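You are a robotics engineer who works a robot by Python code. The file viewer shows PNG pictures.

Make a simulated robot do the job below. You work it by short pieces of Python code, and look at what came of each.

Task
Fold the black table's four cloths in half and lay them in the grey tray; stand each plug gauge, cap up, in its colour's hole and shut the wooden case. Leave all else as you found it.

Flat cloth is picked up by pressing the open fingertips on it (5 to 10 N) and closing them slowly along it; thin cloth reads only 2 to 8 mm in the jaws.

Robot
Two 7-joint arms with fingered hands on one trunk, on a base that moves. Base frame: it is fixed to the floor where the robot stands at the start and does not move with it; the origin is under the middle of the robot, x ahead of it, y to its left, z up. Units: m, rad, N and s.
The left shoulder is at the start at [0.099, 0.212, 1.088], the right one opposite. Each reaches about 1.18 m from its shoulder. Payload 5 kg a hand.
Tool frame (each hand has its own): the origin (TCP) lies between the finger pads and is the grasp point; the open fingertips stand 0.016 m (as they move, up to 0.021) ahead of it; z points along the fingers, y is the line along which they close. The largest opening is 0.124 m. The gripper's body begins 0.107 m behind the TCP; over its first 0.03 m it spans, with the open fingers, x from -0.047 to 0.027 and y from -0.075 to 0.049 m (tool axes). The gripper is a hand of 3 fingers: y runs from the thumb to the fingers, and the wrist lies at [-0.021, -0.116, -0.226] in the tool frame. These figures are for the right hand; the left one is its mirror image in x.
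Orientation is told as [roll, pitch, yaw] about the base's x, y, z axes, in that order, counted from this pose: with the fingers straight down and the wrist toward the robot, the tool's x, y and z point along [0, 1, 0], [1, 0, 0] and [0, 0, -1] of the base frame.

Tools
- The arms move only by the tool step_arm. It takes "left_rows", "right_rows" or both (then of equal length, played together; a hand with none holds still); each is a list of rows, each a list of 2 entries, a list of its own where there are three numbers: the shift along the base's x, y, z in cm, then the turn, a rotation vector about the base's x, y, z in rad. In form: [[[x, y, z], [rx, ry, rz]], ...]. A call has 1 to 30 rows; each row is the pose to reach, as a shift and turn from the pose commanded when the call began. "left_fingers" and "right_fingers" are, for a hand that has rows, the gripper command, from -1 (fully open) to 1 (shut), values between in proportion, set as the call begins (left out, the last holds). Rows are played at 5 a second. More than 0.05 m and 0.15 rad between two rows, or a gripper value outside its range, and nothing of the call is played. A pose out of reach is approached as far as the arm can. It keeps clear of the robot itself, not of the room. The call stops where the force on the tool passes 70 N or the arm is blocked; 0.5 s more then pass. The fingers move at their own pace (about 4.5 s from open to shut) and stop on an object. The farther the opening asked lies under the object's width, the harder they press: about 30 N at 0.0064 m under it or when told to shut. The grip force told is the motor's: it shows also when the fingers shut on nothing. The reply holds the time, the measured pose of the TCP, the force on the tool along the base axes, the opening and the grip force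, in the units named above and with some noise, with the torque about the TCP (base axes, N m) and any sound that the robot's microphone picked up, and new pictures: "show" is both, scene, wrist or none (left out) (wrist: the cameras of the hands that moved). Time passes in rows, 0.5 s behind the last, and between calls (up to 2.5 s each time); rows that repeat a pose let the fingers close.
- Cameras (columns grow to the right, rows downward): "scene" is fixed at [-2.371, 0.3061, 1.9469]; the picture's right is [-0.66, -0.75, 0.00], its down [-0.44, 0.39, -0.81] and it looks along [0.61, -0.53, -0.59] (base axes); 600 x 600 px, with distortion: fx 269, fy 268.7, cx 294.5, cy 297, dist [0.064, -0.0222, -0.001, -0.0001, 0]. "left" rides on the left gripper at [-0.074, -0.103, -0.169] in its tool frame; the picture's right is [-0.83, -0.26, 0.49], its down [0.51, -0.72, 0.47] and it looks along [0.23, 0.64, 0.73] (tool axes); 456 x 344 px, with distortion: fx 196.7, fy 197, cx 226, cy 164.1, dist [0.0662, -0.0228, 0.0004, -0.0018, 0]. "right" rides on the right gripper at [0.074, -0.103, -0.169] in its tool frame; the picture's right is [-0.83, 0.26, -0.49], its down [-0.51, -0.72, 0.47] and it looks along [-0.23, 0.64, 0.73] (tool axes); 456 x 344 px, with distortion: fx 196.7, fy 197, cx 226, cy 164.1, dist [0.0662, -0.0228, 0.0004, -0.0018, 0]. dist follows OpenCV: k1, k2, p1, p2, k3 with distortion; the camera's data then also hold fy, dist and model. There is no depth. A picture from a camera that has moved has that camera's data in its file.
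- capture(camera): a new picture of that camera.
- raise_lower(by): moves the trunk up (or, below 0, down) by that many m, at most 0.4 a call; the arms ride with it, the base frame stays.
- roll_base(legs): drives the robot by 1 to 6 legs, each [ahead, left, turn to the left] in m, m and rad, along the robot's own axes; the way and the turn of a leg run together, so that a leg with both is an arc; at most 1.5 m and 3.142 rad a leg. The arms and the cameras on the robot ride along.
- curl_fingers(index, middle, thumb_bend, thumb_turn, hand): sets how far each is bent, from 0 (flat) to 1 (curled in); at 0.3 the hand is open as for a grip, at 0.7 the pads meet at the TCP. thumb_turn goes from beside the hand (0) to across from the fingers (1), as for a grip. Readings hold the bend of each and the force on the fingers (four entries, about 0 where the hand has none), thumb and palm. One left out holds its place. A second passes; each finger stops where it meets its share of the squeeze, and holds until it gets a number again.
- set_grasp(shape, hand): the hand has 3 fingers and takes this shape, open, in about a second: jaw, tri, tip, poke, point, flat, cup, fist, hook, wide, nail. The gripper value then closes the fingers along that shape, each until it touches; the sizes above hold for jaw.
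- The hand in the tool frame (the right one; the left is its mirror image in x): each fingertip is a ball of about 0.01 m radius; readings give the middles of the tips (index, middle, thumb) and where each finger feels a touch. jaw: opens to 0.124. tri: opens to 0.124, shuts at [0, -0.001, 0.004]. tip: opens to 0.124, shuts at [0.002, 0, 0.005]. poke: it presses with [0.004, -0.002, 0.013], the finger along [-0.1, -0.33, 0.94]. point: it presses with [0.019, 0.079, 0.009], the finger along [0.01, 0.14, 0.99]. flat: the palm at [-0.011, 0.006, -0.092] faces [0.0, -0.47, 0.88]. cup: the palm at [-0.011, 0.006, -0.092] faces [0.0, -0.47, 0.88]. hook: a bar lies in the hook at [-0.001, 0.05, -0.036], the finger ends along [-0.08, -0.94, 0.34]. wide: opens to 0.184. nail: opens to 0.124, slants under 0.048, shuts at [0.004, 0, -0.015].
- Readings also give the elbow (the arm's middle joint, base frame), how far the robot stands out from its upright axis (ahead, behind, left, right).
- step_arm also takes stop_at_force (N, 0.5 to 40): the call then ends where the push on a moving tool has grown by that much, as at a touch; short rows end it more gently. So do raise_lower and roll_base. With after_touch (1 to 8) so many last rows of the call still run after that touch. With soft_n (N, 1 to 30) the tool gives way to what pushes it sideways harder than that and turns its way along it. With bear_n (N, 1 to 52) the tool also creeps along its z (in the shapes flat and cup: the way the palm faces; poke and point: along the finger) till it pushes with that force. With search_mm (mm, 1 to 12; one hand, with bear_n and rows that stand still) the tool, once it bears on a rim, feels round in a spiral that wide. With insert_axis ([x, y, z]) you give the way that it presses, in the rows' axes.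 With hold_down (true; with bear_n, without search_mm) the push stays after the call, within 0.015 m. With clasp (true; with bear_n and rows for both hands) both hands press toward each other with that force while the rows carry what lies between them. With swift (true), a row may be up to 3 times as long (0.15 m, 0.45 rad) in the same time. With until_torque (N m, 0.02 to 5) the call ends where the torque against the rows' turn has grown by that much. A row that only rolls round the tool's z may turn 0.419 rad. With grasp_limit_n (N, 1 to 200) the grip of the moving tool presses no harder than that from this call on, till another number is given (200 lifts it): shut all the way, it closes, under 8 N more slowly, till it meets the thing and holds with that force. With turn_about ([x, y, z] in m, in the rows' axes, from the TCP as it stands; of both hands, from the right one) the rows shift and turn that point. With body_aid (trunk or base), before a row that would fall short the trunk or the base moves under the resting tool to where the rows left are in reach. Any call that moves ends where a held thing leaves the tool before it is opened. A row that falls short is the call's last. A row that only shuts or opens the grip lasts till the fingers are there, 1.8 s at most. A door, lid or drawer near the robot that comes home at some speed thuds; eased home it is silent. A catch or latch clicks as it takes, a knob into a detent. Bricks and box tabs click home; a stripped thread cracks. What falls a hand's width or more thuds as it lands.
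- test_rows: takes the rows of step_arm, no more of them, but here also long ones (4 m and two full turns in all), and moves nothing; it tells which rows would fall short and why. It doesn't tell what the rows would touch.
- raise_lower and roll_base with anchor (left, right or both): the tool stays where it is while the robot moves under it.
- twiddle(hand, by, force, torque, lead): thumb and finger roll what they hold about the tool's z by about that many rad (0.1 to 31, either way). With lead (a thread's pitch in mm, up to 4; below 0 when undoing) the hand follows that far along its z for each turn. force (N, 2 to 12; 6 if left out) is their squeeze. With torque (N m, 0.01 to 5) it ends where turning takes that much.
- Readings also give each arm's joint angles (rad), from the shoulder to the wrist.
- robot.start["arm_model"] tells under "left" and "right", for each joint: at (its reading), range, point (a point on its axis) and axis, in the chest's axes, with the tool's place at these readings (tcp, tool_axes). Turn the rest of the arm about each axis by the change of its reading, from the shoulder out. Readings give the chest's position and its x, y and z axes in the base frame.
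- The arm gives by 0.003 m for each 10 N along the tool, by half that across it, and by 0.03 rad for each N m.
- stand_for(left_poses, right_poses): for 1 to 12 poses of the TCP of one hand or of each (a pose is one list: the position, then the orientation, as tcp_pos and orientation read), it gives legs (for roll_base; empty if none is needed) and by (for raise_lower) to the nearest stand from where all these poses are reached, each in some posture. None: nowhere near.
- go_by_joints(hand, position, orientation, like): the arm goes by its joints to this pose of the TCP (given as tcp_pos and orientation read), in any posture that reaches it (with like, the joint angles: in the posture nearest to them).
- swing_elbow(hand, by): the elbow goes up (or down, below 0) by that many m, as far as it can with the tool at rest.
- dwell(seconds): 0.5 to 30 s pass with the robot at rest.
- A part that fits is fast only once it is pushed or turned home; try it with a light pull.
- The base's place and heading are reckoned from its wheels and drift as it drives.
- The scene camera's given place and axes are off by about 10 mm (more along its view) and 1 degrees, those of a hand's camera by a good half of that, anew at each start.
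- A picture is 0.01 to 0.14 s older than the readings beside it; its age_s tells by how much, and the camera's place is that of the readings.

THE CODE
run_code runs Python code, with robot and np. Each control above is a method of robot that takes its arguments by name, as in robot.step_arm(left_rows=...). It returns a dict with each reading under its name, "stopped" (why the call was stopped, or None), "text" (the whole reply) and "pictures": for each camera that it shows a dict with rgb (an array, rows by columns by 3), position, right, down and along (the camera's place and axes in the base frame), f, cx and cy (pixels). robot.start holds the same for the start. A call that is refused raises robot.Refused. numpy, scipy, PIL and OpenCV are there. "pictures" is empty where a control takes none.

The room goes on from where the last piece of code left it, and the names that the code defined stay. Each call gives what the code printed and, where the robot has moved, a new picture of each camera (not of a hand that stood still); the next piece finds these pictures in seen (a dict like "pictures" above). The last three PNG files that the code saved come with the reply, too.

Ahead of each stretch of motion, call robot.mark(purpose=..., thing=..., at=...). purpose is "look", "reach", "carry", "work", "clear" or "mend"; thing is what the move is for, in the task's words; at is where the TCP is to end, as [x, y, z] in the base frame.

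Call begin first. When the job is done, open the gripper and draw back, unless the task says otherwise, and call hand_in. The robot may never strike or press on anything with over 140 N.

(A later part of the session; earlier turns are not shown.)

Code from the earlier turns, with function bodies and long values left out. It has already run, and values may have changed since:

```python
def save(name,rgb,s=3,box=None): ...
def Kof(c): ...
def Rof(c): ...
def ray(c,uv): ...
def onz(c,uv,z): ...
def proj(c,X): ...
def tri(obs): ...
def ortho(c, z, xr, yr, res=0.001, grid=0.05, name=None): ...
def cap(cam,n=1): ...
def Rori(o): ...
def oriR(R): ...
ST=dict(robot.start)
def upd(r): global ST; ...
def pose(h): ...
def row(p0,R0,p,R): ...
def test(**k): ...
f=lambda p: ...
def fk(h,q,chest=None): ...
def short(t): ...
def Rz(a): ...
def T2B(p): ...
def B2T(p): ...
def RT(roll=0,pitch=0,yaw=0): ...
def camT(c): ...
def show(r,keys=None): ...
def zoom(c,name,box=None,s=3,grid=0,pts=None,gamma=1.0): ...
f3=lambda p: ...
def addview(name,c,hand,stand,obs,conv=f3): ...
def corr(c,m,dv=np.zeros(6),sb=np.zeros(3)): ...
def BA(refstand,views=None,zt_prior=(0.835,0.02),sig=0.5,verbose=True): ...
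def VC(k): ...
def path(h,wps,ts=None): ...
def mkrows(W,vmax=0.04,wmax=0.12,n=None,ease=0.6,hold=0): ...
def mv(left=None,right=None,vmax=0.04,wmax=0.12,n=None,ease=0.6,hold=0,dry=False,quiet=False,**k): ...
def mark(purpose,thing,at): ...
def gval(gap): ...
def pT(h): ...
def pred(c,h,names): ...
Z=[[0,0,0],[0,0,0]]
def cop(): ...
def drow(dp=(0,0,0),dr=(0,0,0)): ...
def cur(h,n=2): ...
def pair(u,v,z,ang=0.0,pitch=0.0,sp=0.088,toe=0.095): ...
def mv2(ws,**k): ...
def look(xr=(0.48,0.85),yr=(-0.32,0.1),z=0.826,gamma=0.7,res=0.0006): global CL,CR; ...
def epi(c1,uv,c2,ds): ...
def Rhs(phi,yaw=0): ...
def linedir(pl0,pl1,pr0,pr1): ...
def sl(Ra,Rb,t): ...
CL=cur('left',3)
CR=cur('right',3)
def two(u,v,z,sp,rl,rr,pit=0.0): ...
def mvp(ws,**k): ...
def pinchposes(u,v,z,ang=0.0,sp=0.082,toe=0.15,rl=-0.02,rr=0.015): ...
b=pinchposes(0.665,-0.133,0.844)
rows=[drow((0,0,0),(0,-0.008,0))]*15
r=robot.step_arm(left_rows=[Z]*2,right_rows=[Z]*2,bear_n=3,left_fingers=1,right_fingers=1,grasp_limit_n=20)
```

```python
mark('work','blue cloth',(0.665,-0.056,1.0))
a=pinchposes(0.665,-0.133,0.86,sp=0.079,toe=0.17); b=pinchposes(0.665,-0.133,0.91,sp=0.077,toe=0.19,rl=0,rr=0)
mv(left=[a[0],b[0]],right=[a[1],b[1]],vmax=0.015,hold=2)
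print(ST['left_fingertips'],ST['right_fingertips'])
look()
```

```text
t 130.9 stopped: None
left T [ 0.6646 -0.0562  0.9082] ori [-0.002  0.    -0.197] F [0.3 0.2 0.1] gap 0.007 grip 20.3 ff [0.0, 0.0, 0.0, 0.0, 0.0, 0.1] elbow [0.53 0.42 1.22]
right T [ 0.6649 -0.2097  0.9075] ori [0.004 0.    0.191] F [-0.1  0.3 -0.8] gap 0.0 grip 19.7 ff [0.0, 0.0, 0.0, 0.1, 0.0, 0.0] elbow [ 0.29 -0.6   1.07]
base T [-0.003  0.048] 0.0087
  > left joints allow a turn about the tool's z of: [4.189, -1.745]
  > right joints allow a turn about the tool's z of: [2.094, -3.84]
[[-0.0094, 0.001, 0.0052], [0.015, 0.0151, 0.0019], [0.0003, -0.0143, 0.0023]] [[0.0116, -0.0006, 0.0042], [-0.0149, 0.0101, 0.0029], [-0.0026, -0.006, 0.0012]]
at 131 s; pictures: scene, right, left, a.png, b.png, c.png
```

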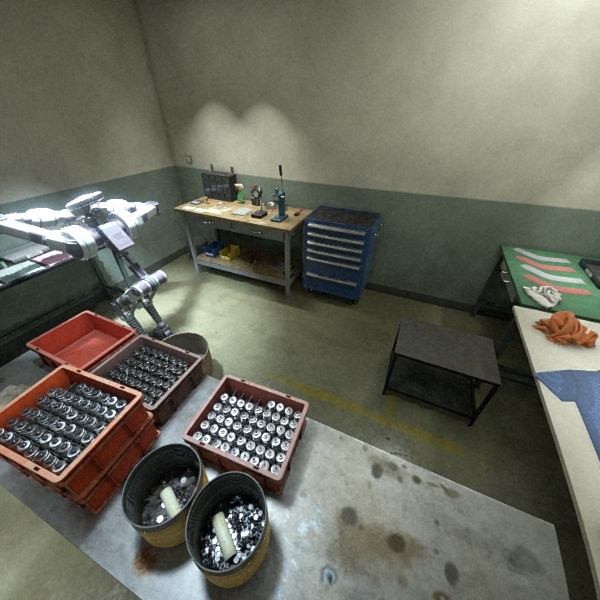

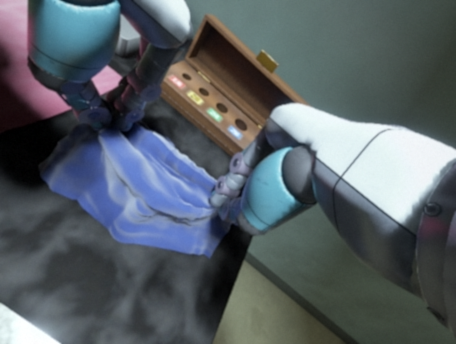

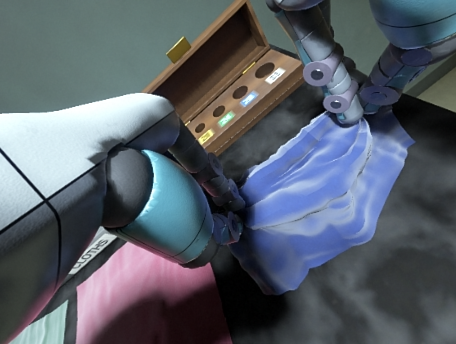

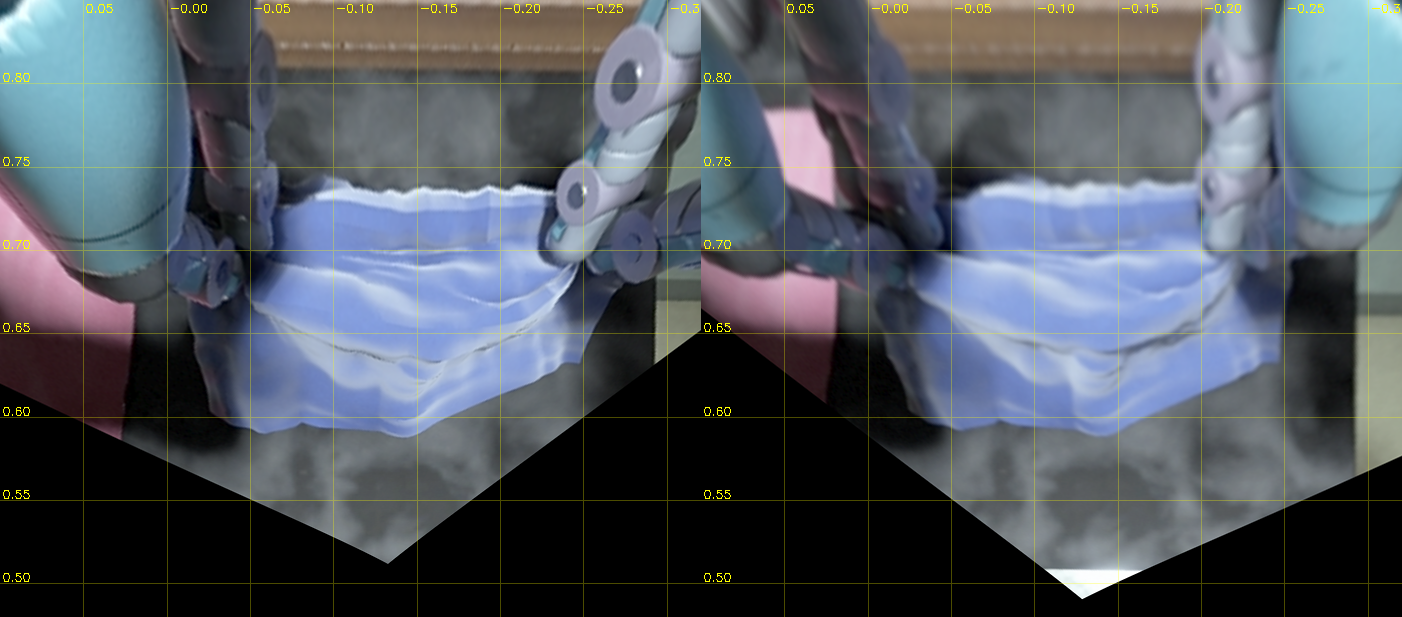

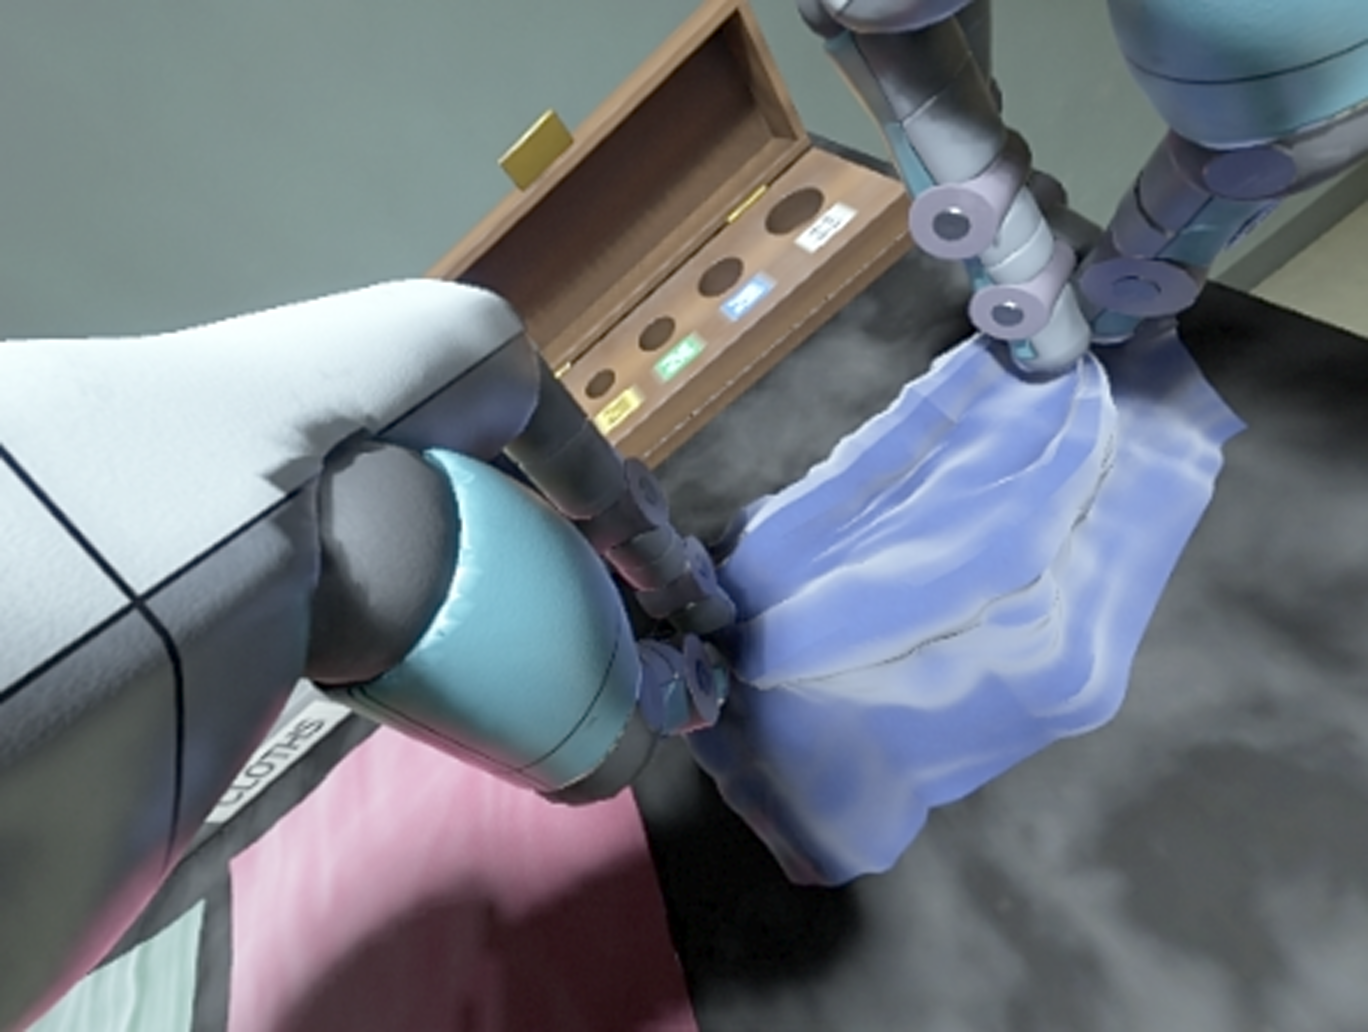

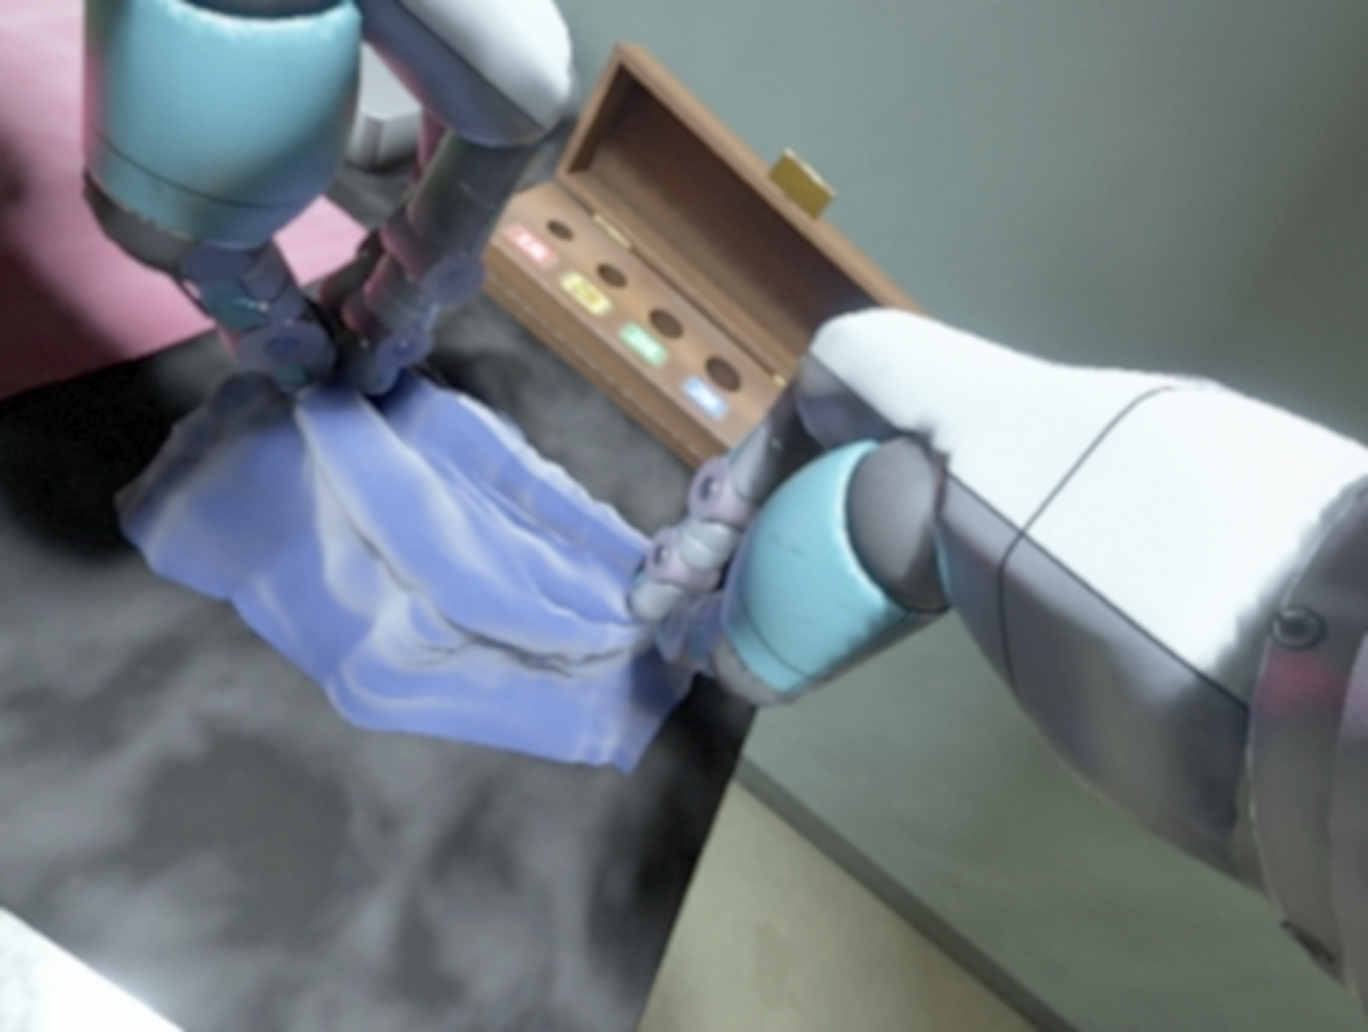

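```python
mark('carry','blue cloth',(0.965,0.306,0.877))
mv2([(0.665,-0.125,0.975,0,0,0.081,0.16),(0.685,0.0,1.0,0,0,0.082,0.15),(0.73,0.19,0.995,0.01,0,0.082,0.15),(0.76,0.2235,0.985,0.01,0,0.082,0.15)],vmax=0.035)
print(ST['left_fingertips'],ST['right_fingertips'])
look(xr=(0.55,1.08),yr=(0.0,0.45),res=0.0007)
```

```text
t 135.5 stopped: None
left T [0.7603 0.3058 0.9838] ori [ 0.003  0.003 -0.139] F [0.5 0.4 0.2] gap 0.007 grip 20.1 ff [0.1, 0.0, 0.0, 0.0, 0.0, 0.1] elbow [0.34 0.66 1.18]
right T [0.7607 0.142  0.9853] ori [-0.004  0.004  0.159] F [ 0.4  0.1 -0.5] gap 0.0 grip 19.8 ff [0.1, 0.0, 0.1, 0.0, 0.1, 0.0] elbow [ 0.55 -0.32  1.11]
base T [-0.003  0.048] 0.0087
  > left joints allow a turn about the tool's z of: [3.491, -2.618]
  > right joints allow a turn about the tool's z of: [2.443, -3.665]
[[-0.0094, 0.001, 0.0052], [0.015, 0.0151, 0.0019], [0.0003, -0.0143, 0.0023]] [[0.0116, -0.0006, 0.0042], [-0.0149, 0.0101, 0.0029], [-0.0026, -0.006, 0.0012]]
at 136 s; pictures: scene, right, left, a.png, b.png, c.png
```

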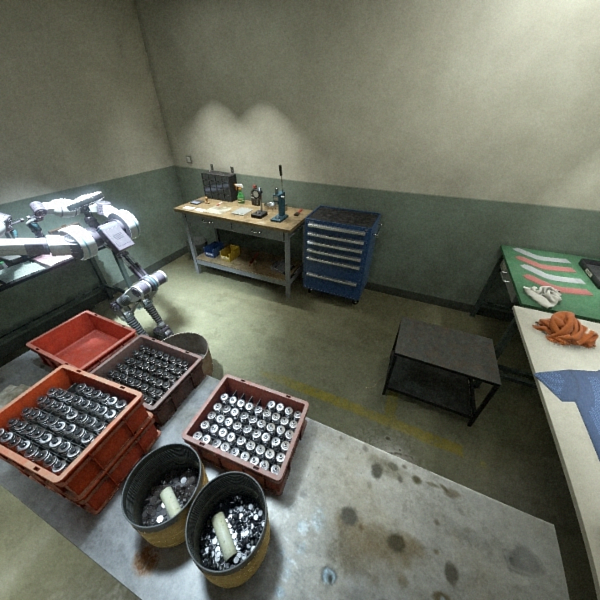

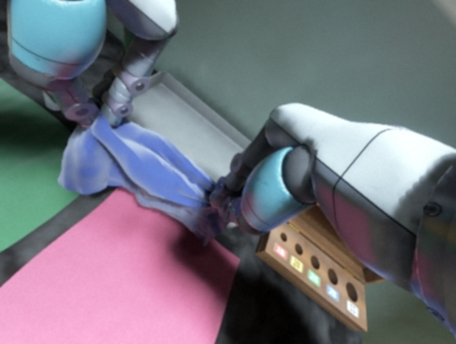

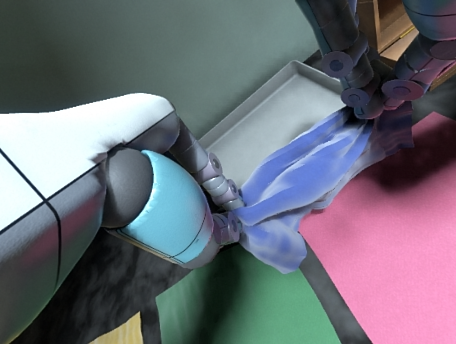

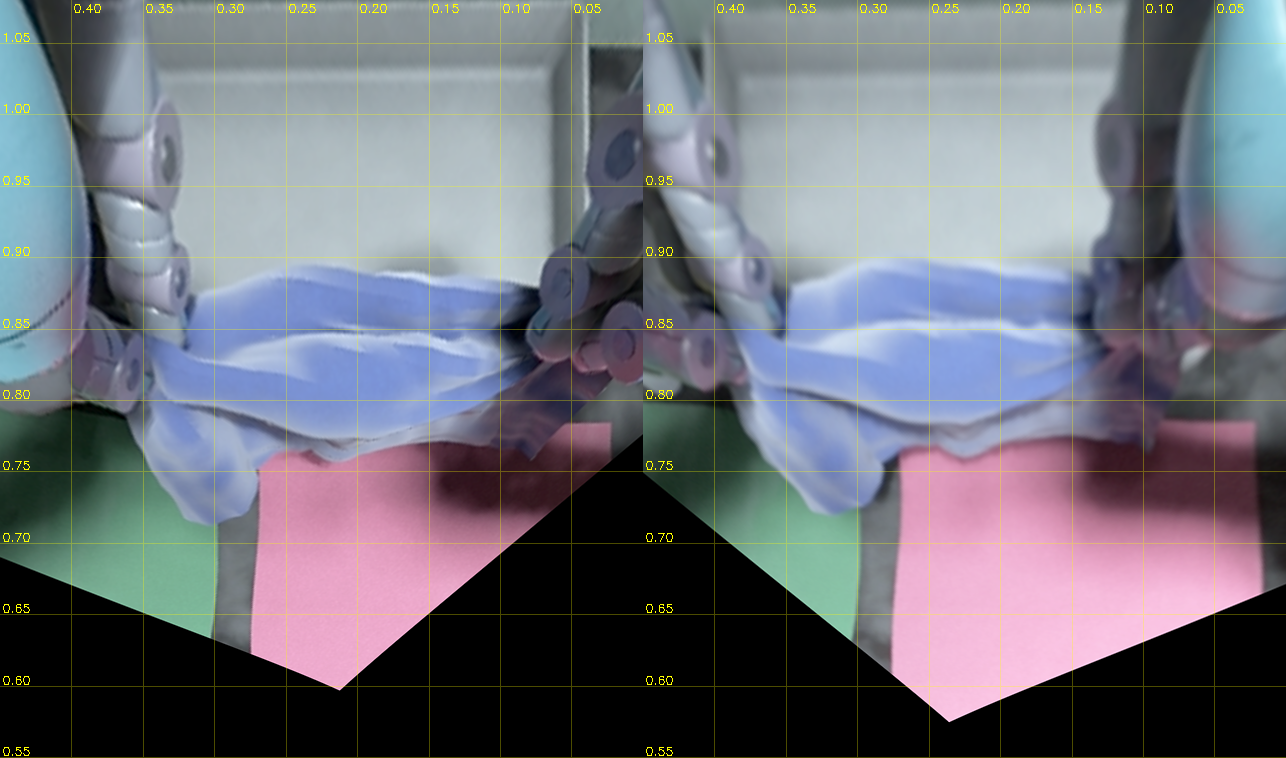

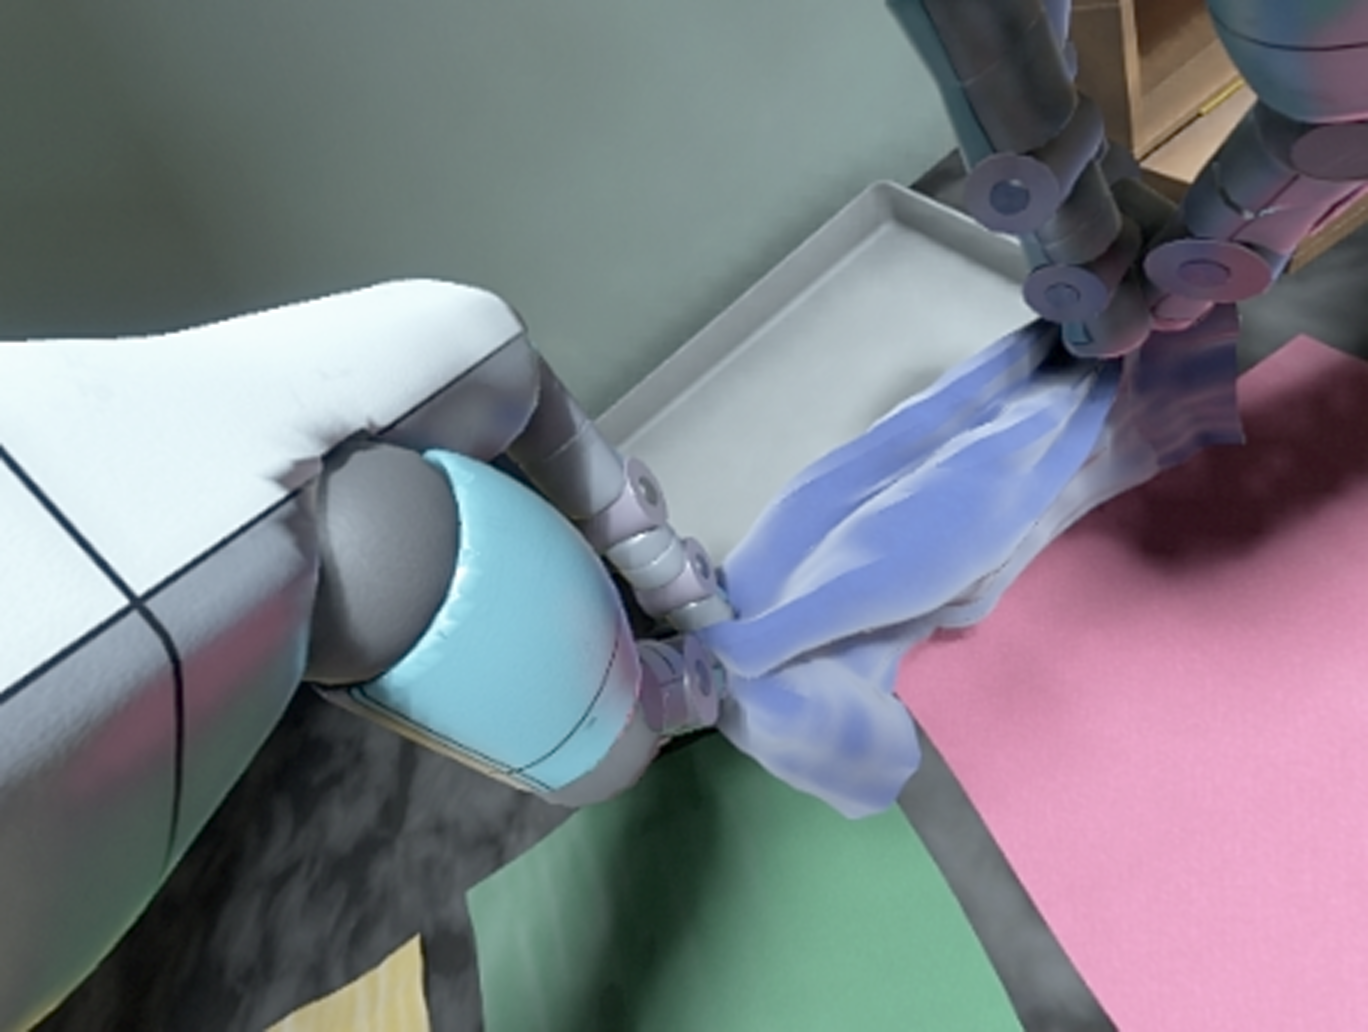

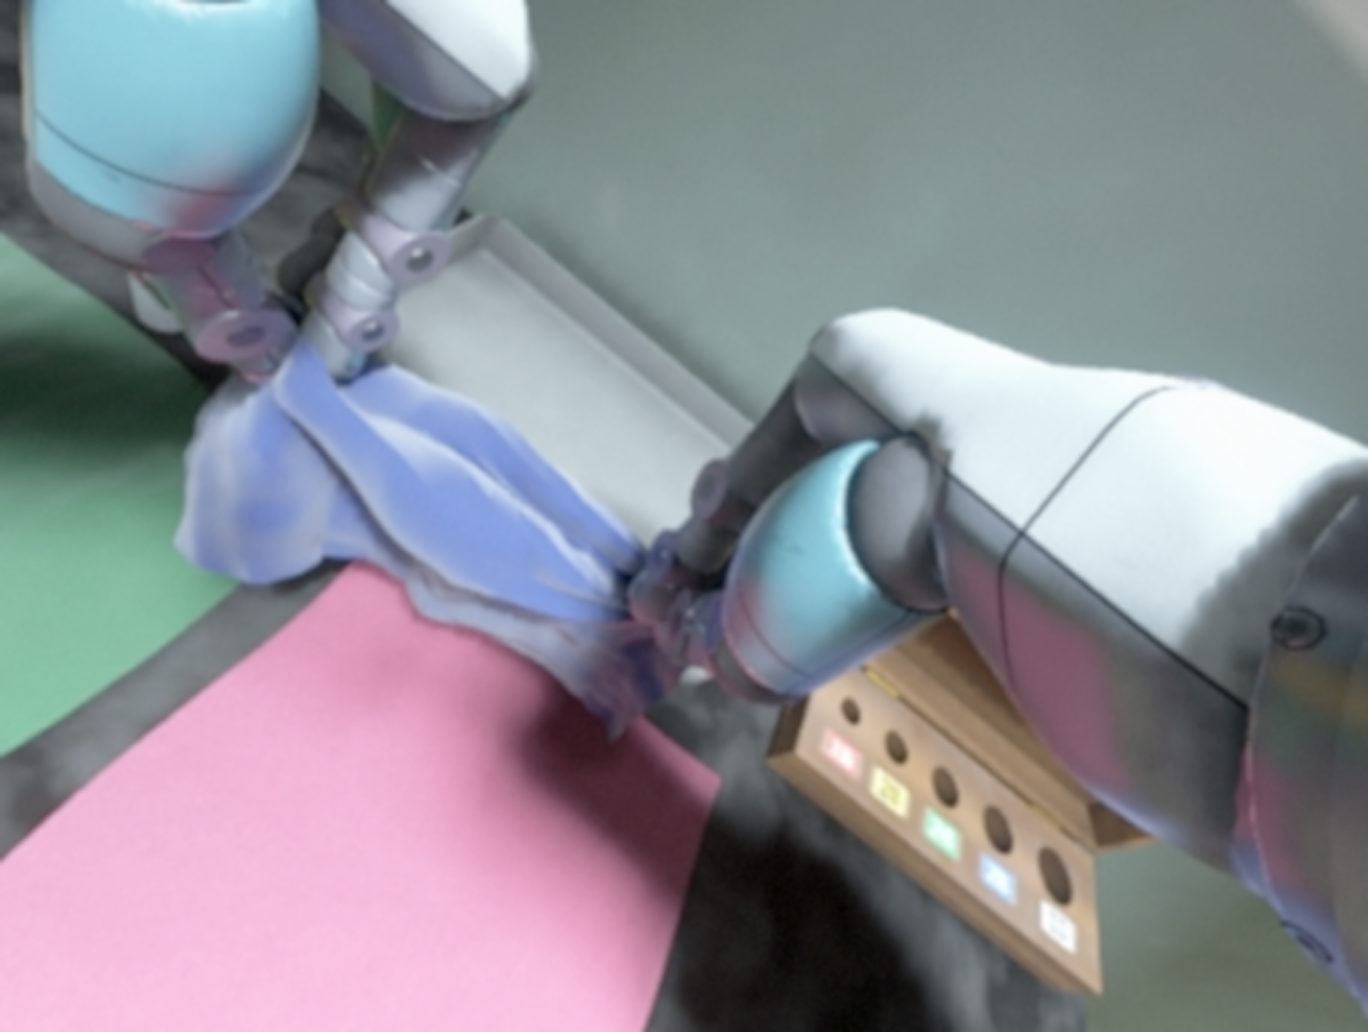

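```python
print(tri([(CL,f3((1243,441))),(CR,f3((612,742)))]),tri([(CL,f3((853,819))),(CR,f3((178,545)))]))
VT=0.2235
def layws(uend=0.957,zend=0.856,dz=0.0,v=VT,ang=0.01,sp=0.082,toe=0.15):
    return [(0.795,v,0.952+dz,ang,0,sp,toe),(0.855,v,0.932+dz,ang,0,sp,toe),(0.90,v,0.90+dz/2,ang,-0.03,sp,toe),(uend-0.02,v,zend+0.014,ang,-0.08,sp,toe),(uend,v,zend,ang,-0.1,sp,toe)]
mv2(layws(),vmax=0.022)
look(xr=(0.75,1.08),yr=(0.0,0.45),res=0.0007,z=0.83)
```

```text
(array([0.73516476, 0.1182916 , 0.90116655]), [0.00022948388919937542, 0.00022948388919947883]) (array([0.70394061, 0.3031627 , 0.89702217]), [0.0008897079175688955, 0.0008897079175689558])
t 139.3 stopped: None
left T [0.9557 0.3058 0.8567] ori [ 0.014 -0.098 -0.141] F [0.5 0.6 0. ] gap 0.007 grip 20.2 ff [0.0, 0.1, 0.0, 0.1, 0.0, 0.0] elbow [0.45 0.58 1.13]
right T [0.9581 0.141  0.8558] ori [-0.02  -0.104  0.163] F [ 0.6  0.6 -0.2] gap 0.0 grip 20.3 ff [0.0, 0.0, 0.0, 0.0, 0.1, 0.0] elbow [ 0.57 -0.26  1.04]
base T [-0.003  0.048] 0.0087
  > left joints allow a turn about the tool's z of: [1.92, -2.618]
  > right joints allow a turn about the tool's z of: [1.571, -1.745]
at 139 s; pictures: scene, right, left, a.png, b.png, c.png
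```

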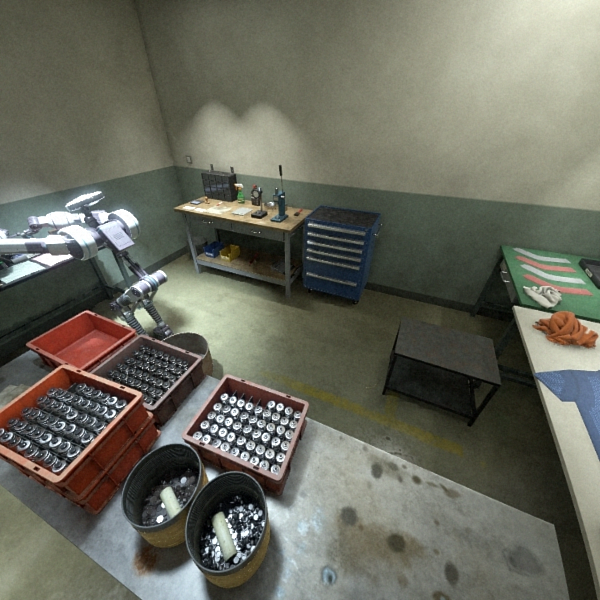

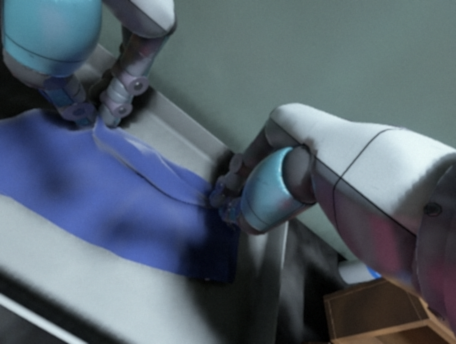

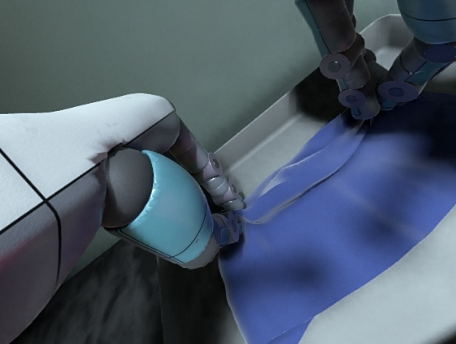

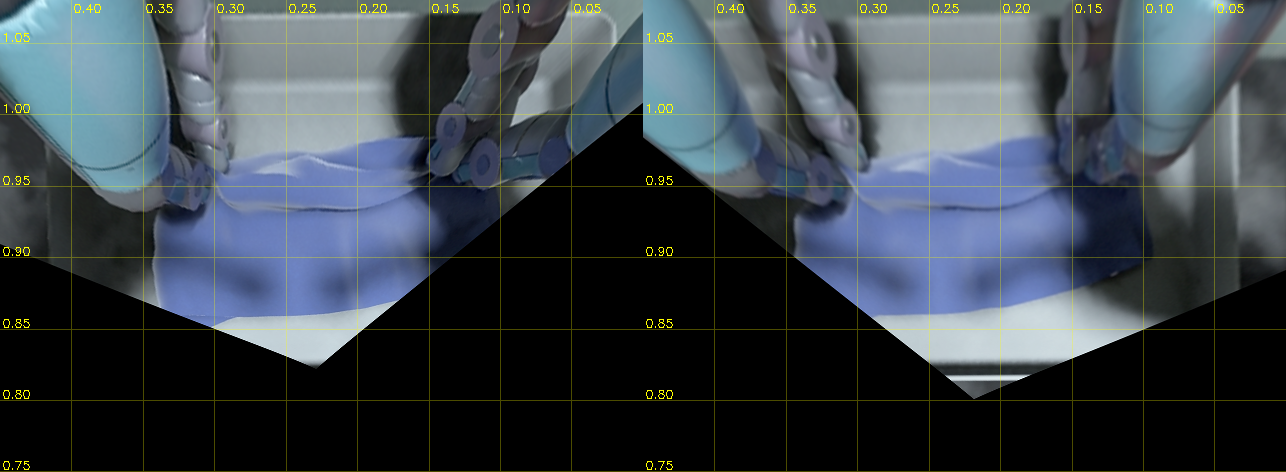

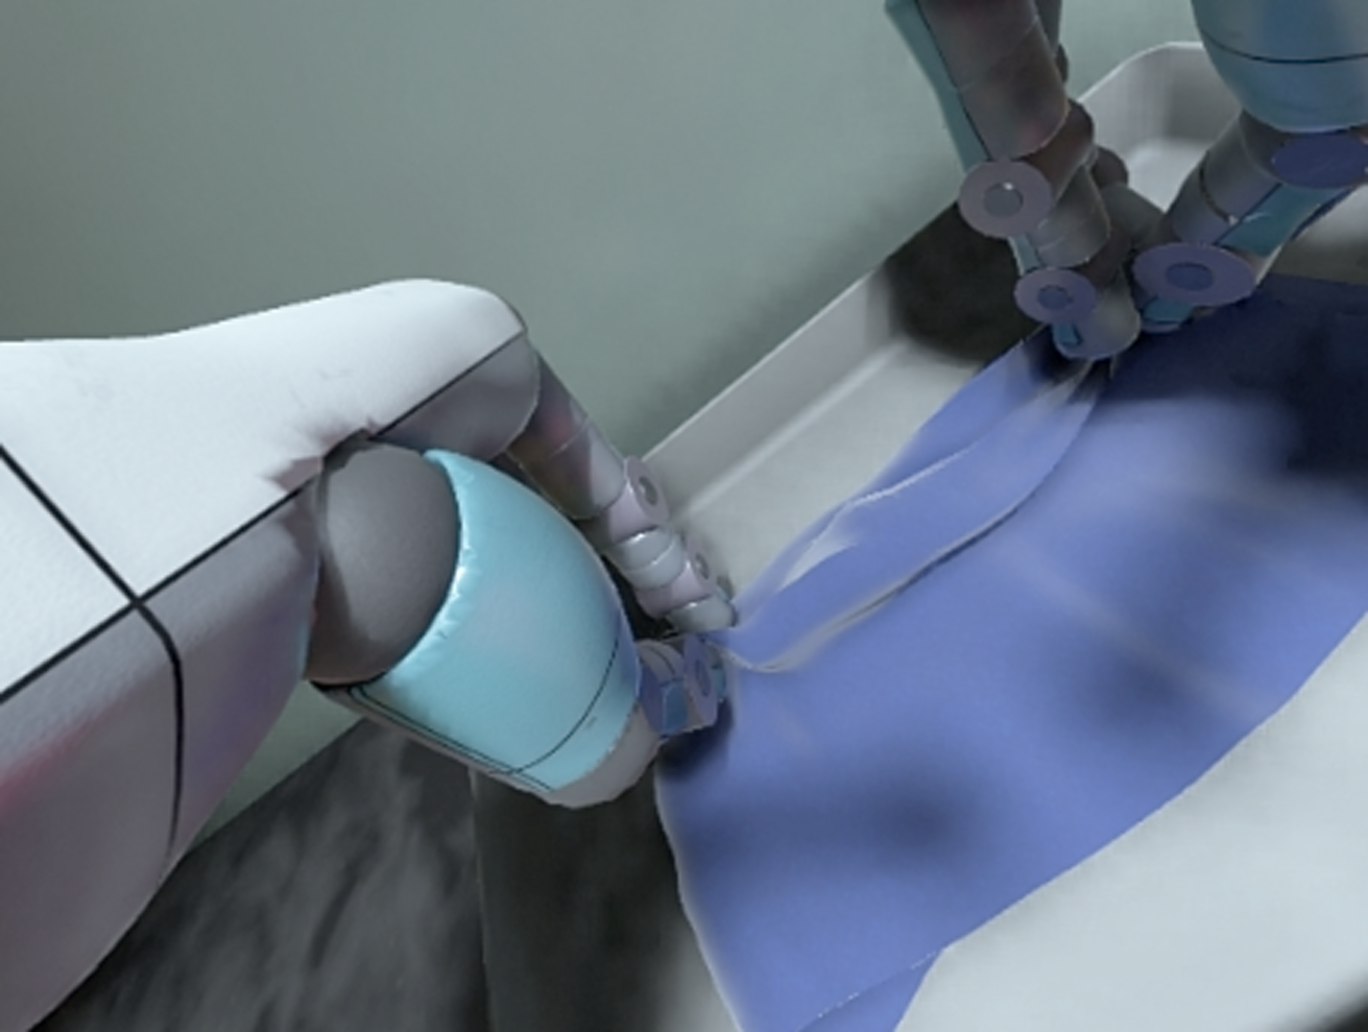

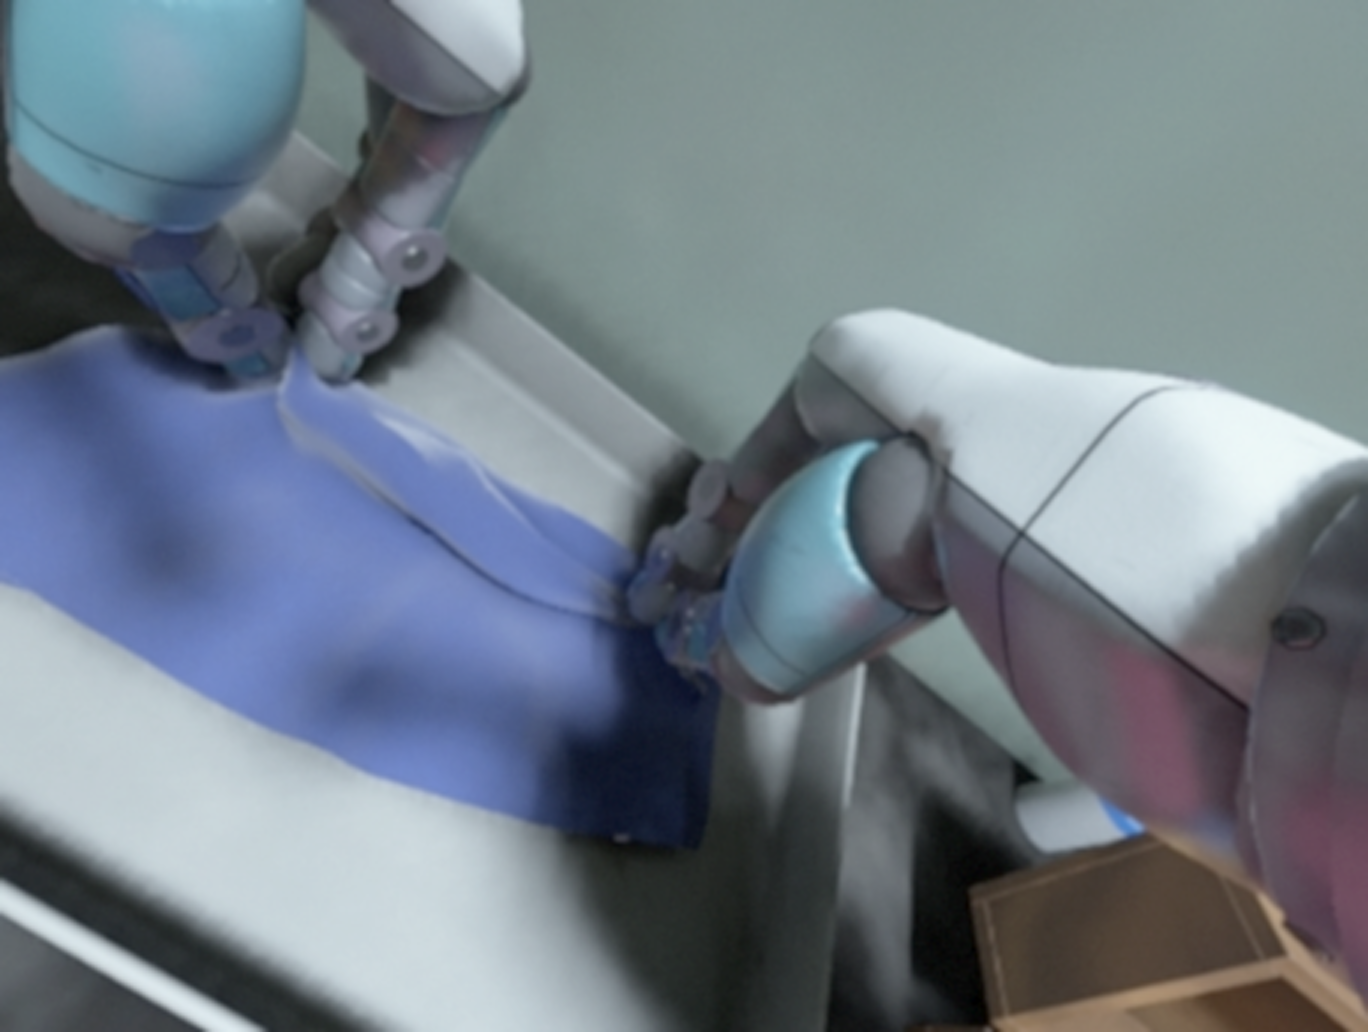

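```python
mark('clear','blue cloth',(0.85,0.30,0.96))
r=robot.step_arm(left_rows=[Z],right_rows=[Z],left_fingers=gval(0.04),right_fingers=gval(0.04)); upd(r)
mv2([(0.945,VT,0.89,0.01,-0.1,0.084,0.15),(0.85,0.21,0.96,0.0,0,0.088,0.12)],vmax=0.03,left_fingers=gval(0.05),right_fingers=gval(0.05))
look(xr=(0.75,1.08),yr=(0.0,0.45),res=0.0007,z=0.833)
```

```text
t 142.4 stopped: None
left T [0.8506 0.2978 0.959 ] ori [ 0.002  0.    -0.115] F [-0.1  0.   0.2] gap 0.0486 grip 0.0 ff [0.1, 0.1, 0.0, 0.1, 0.0, 0.1] elbow [0.4  0.62 1.18]
right T [0.8504 0.1222 0.9601] ori [0.002 0.    0.122] F [ 0.3  0.3 -0.3] gap 0.0485 grip 0.1 ff [0.1, 0.0, 0.0, 0.0, 0.0, 0.0] elbow [ 0.56 -0.31  1.1 ]
base T [-0.003  0.048] 0.0087
  > left joints allow a turn about the tool's z of: [3.142, -2.793]
  > right joints allow a turn about the tool's z of: [2.269, -2.618]
at 142 s; pictures: scene, right, left, a.png, b.png, c.png
```

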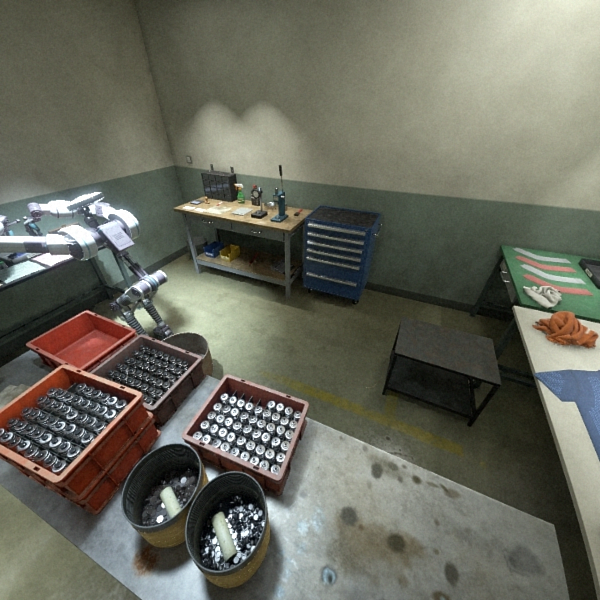

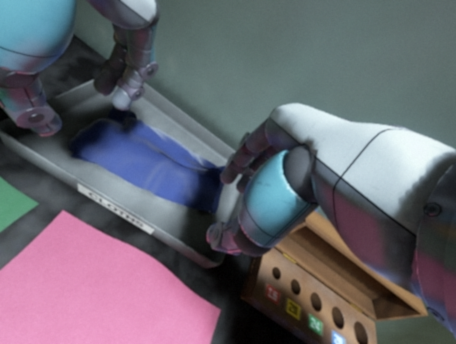

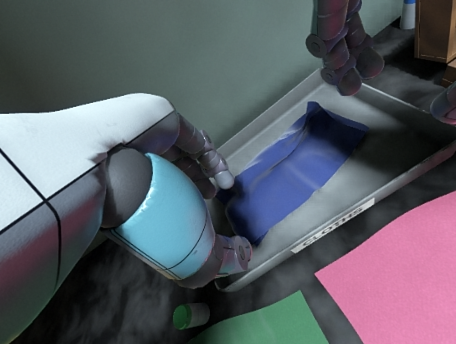

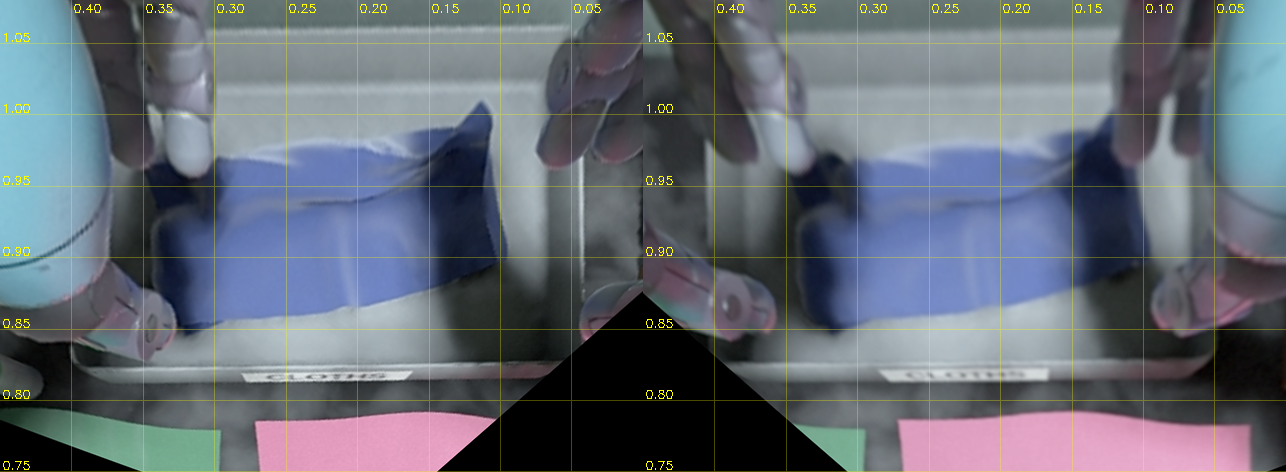

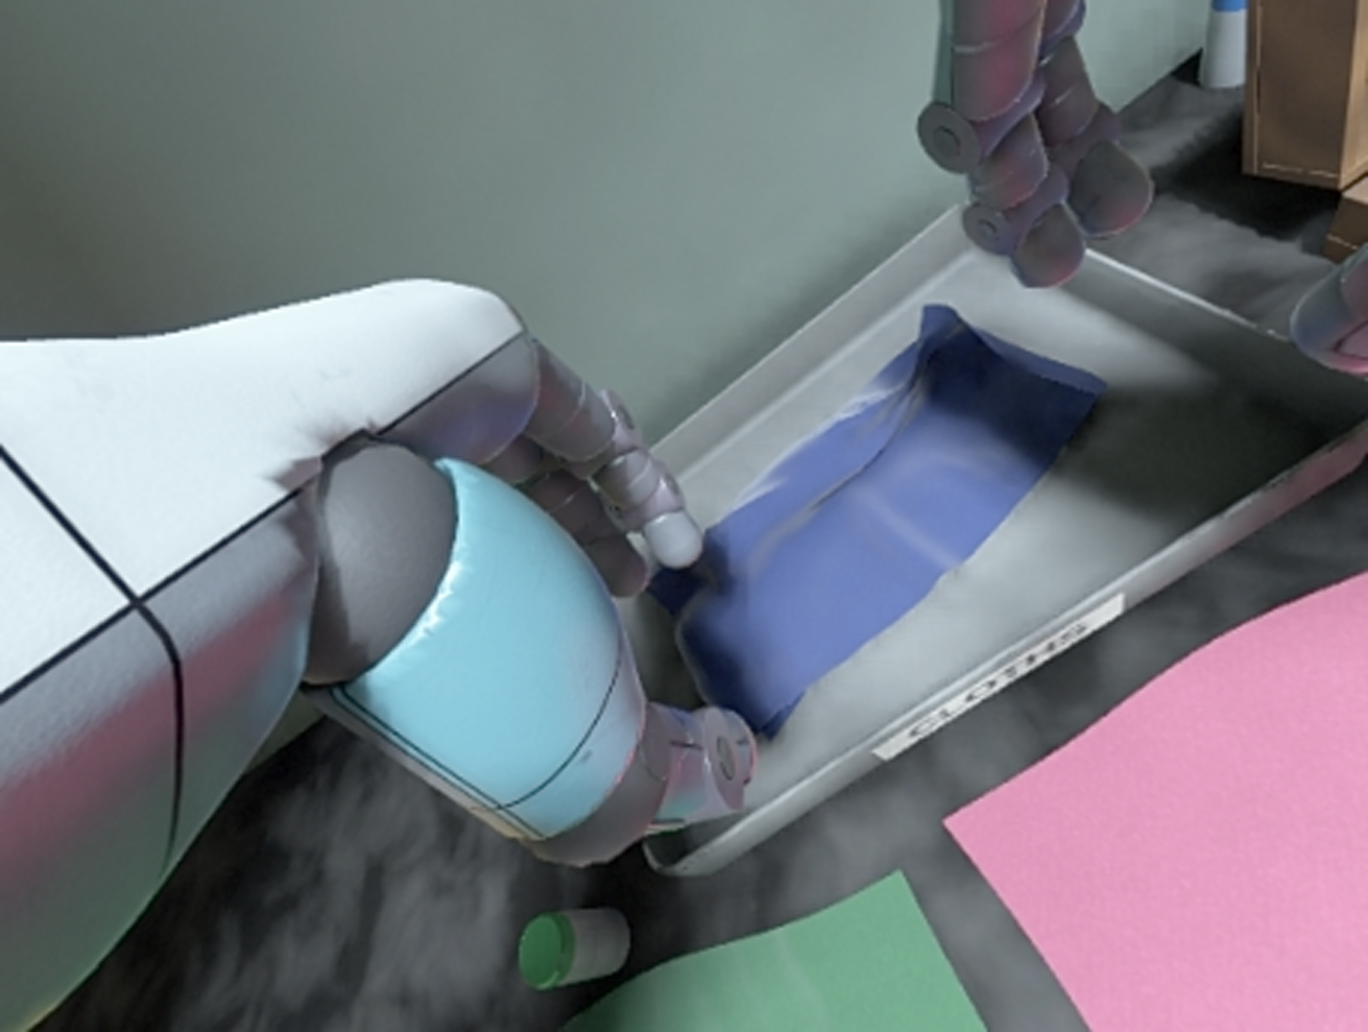

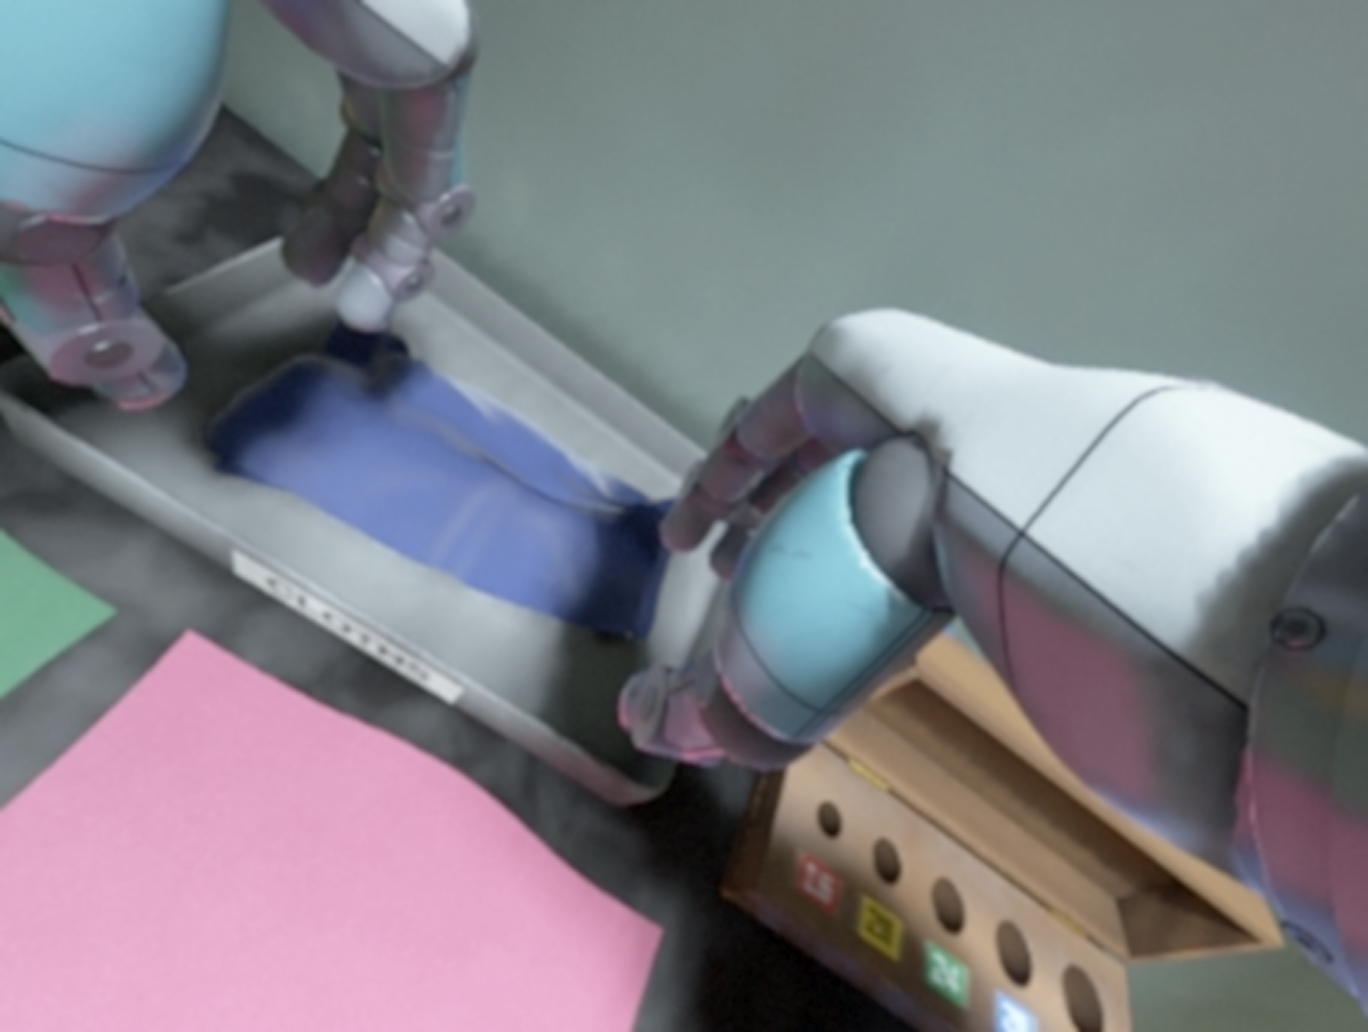

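```python
CL=cur('left',6); CR=cur('right',6)
zoom(CL,'a.png',(205,90,380,255),6,grid=10,gamma=0.55); zoom(CR,'b.png',(60,95,235,225),7,grid=10,gamma=0.55);
```

```text
at 142 s; pictures: a.png, b.png
```

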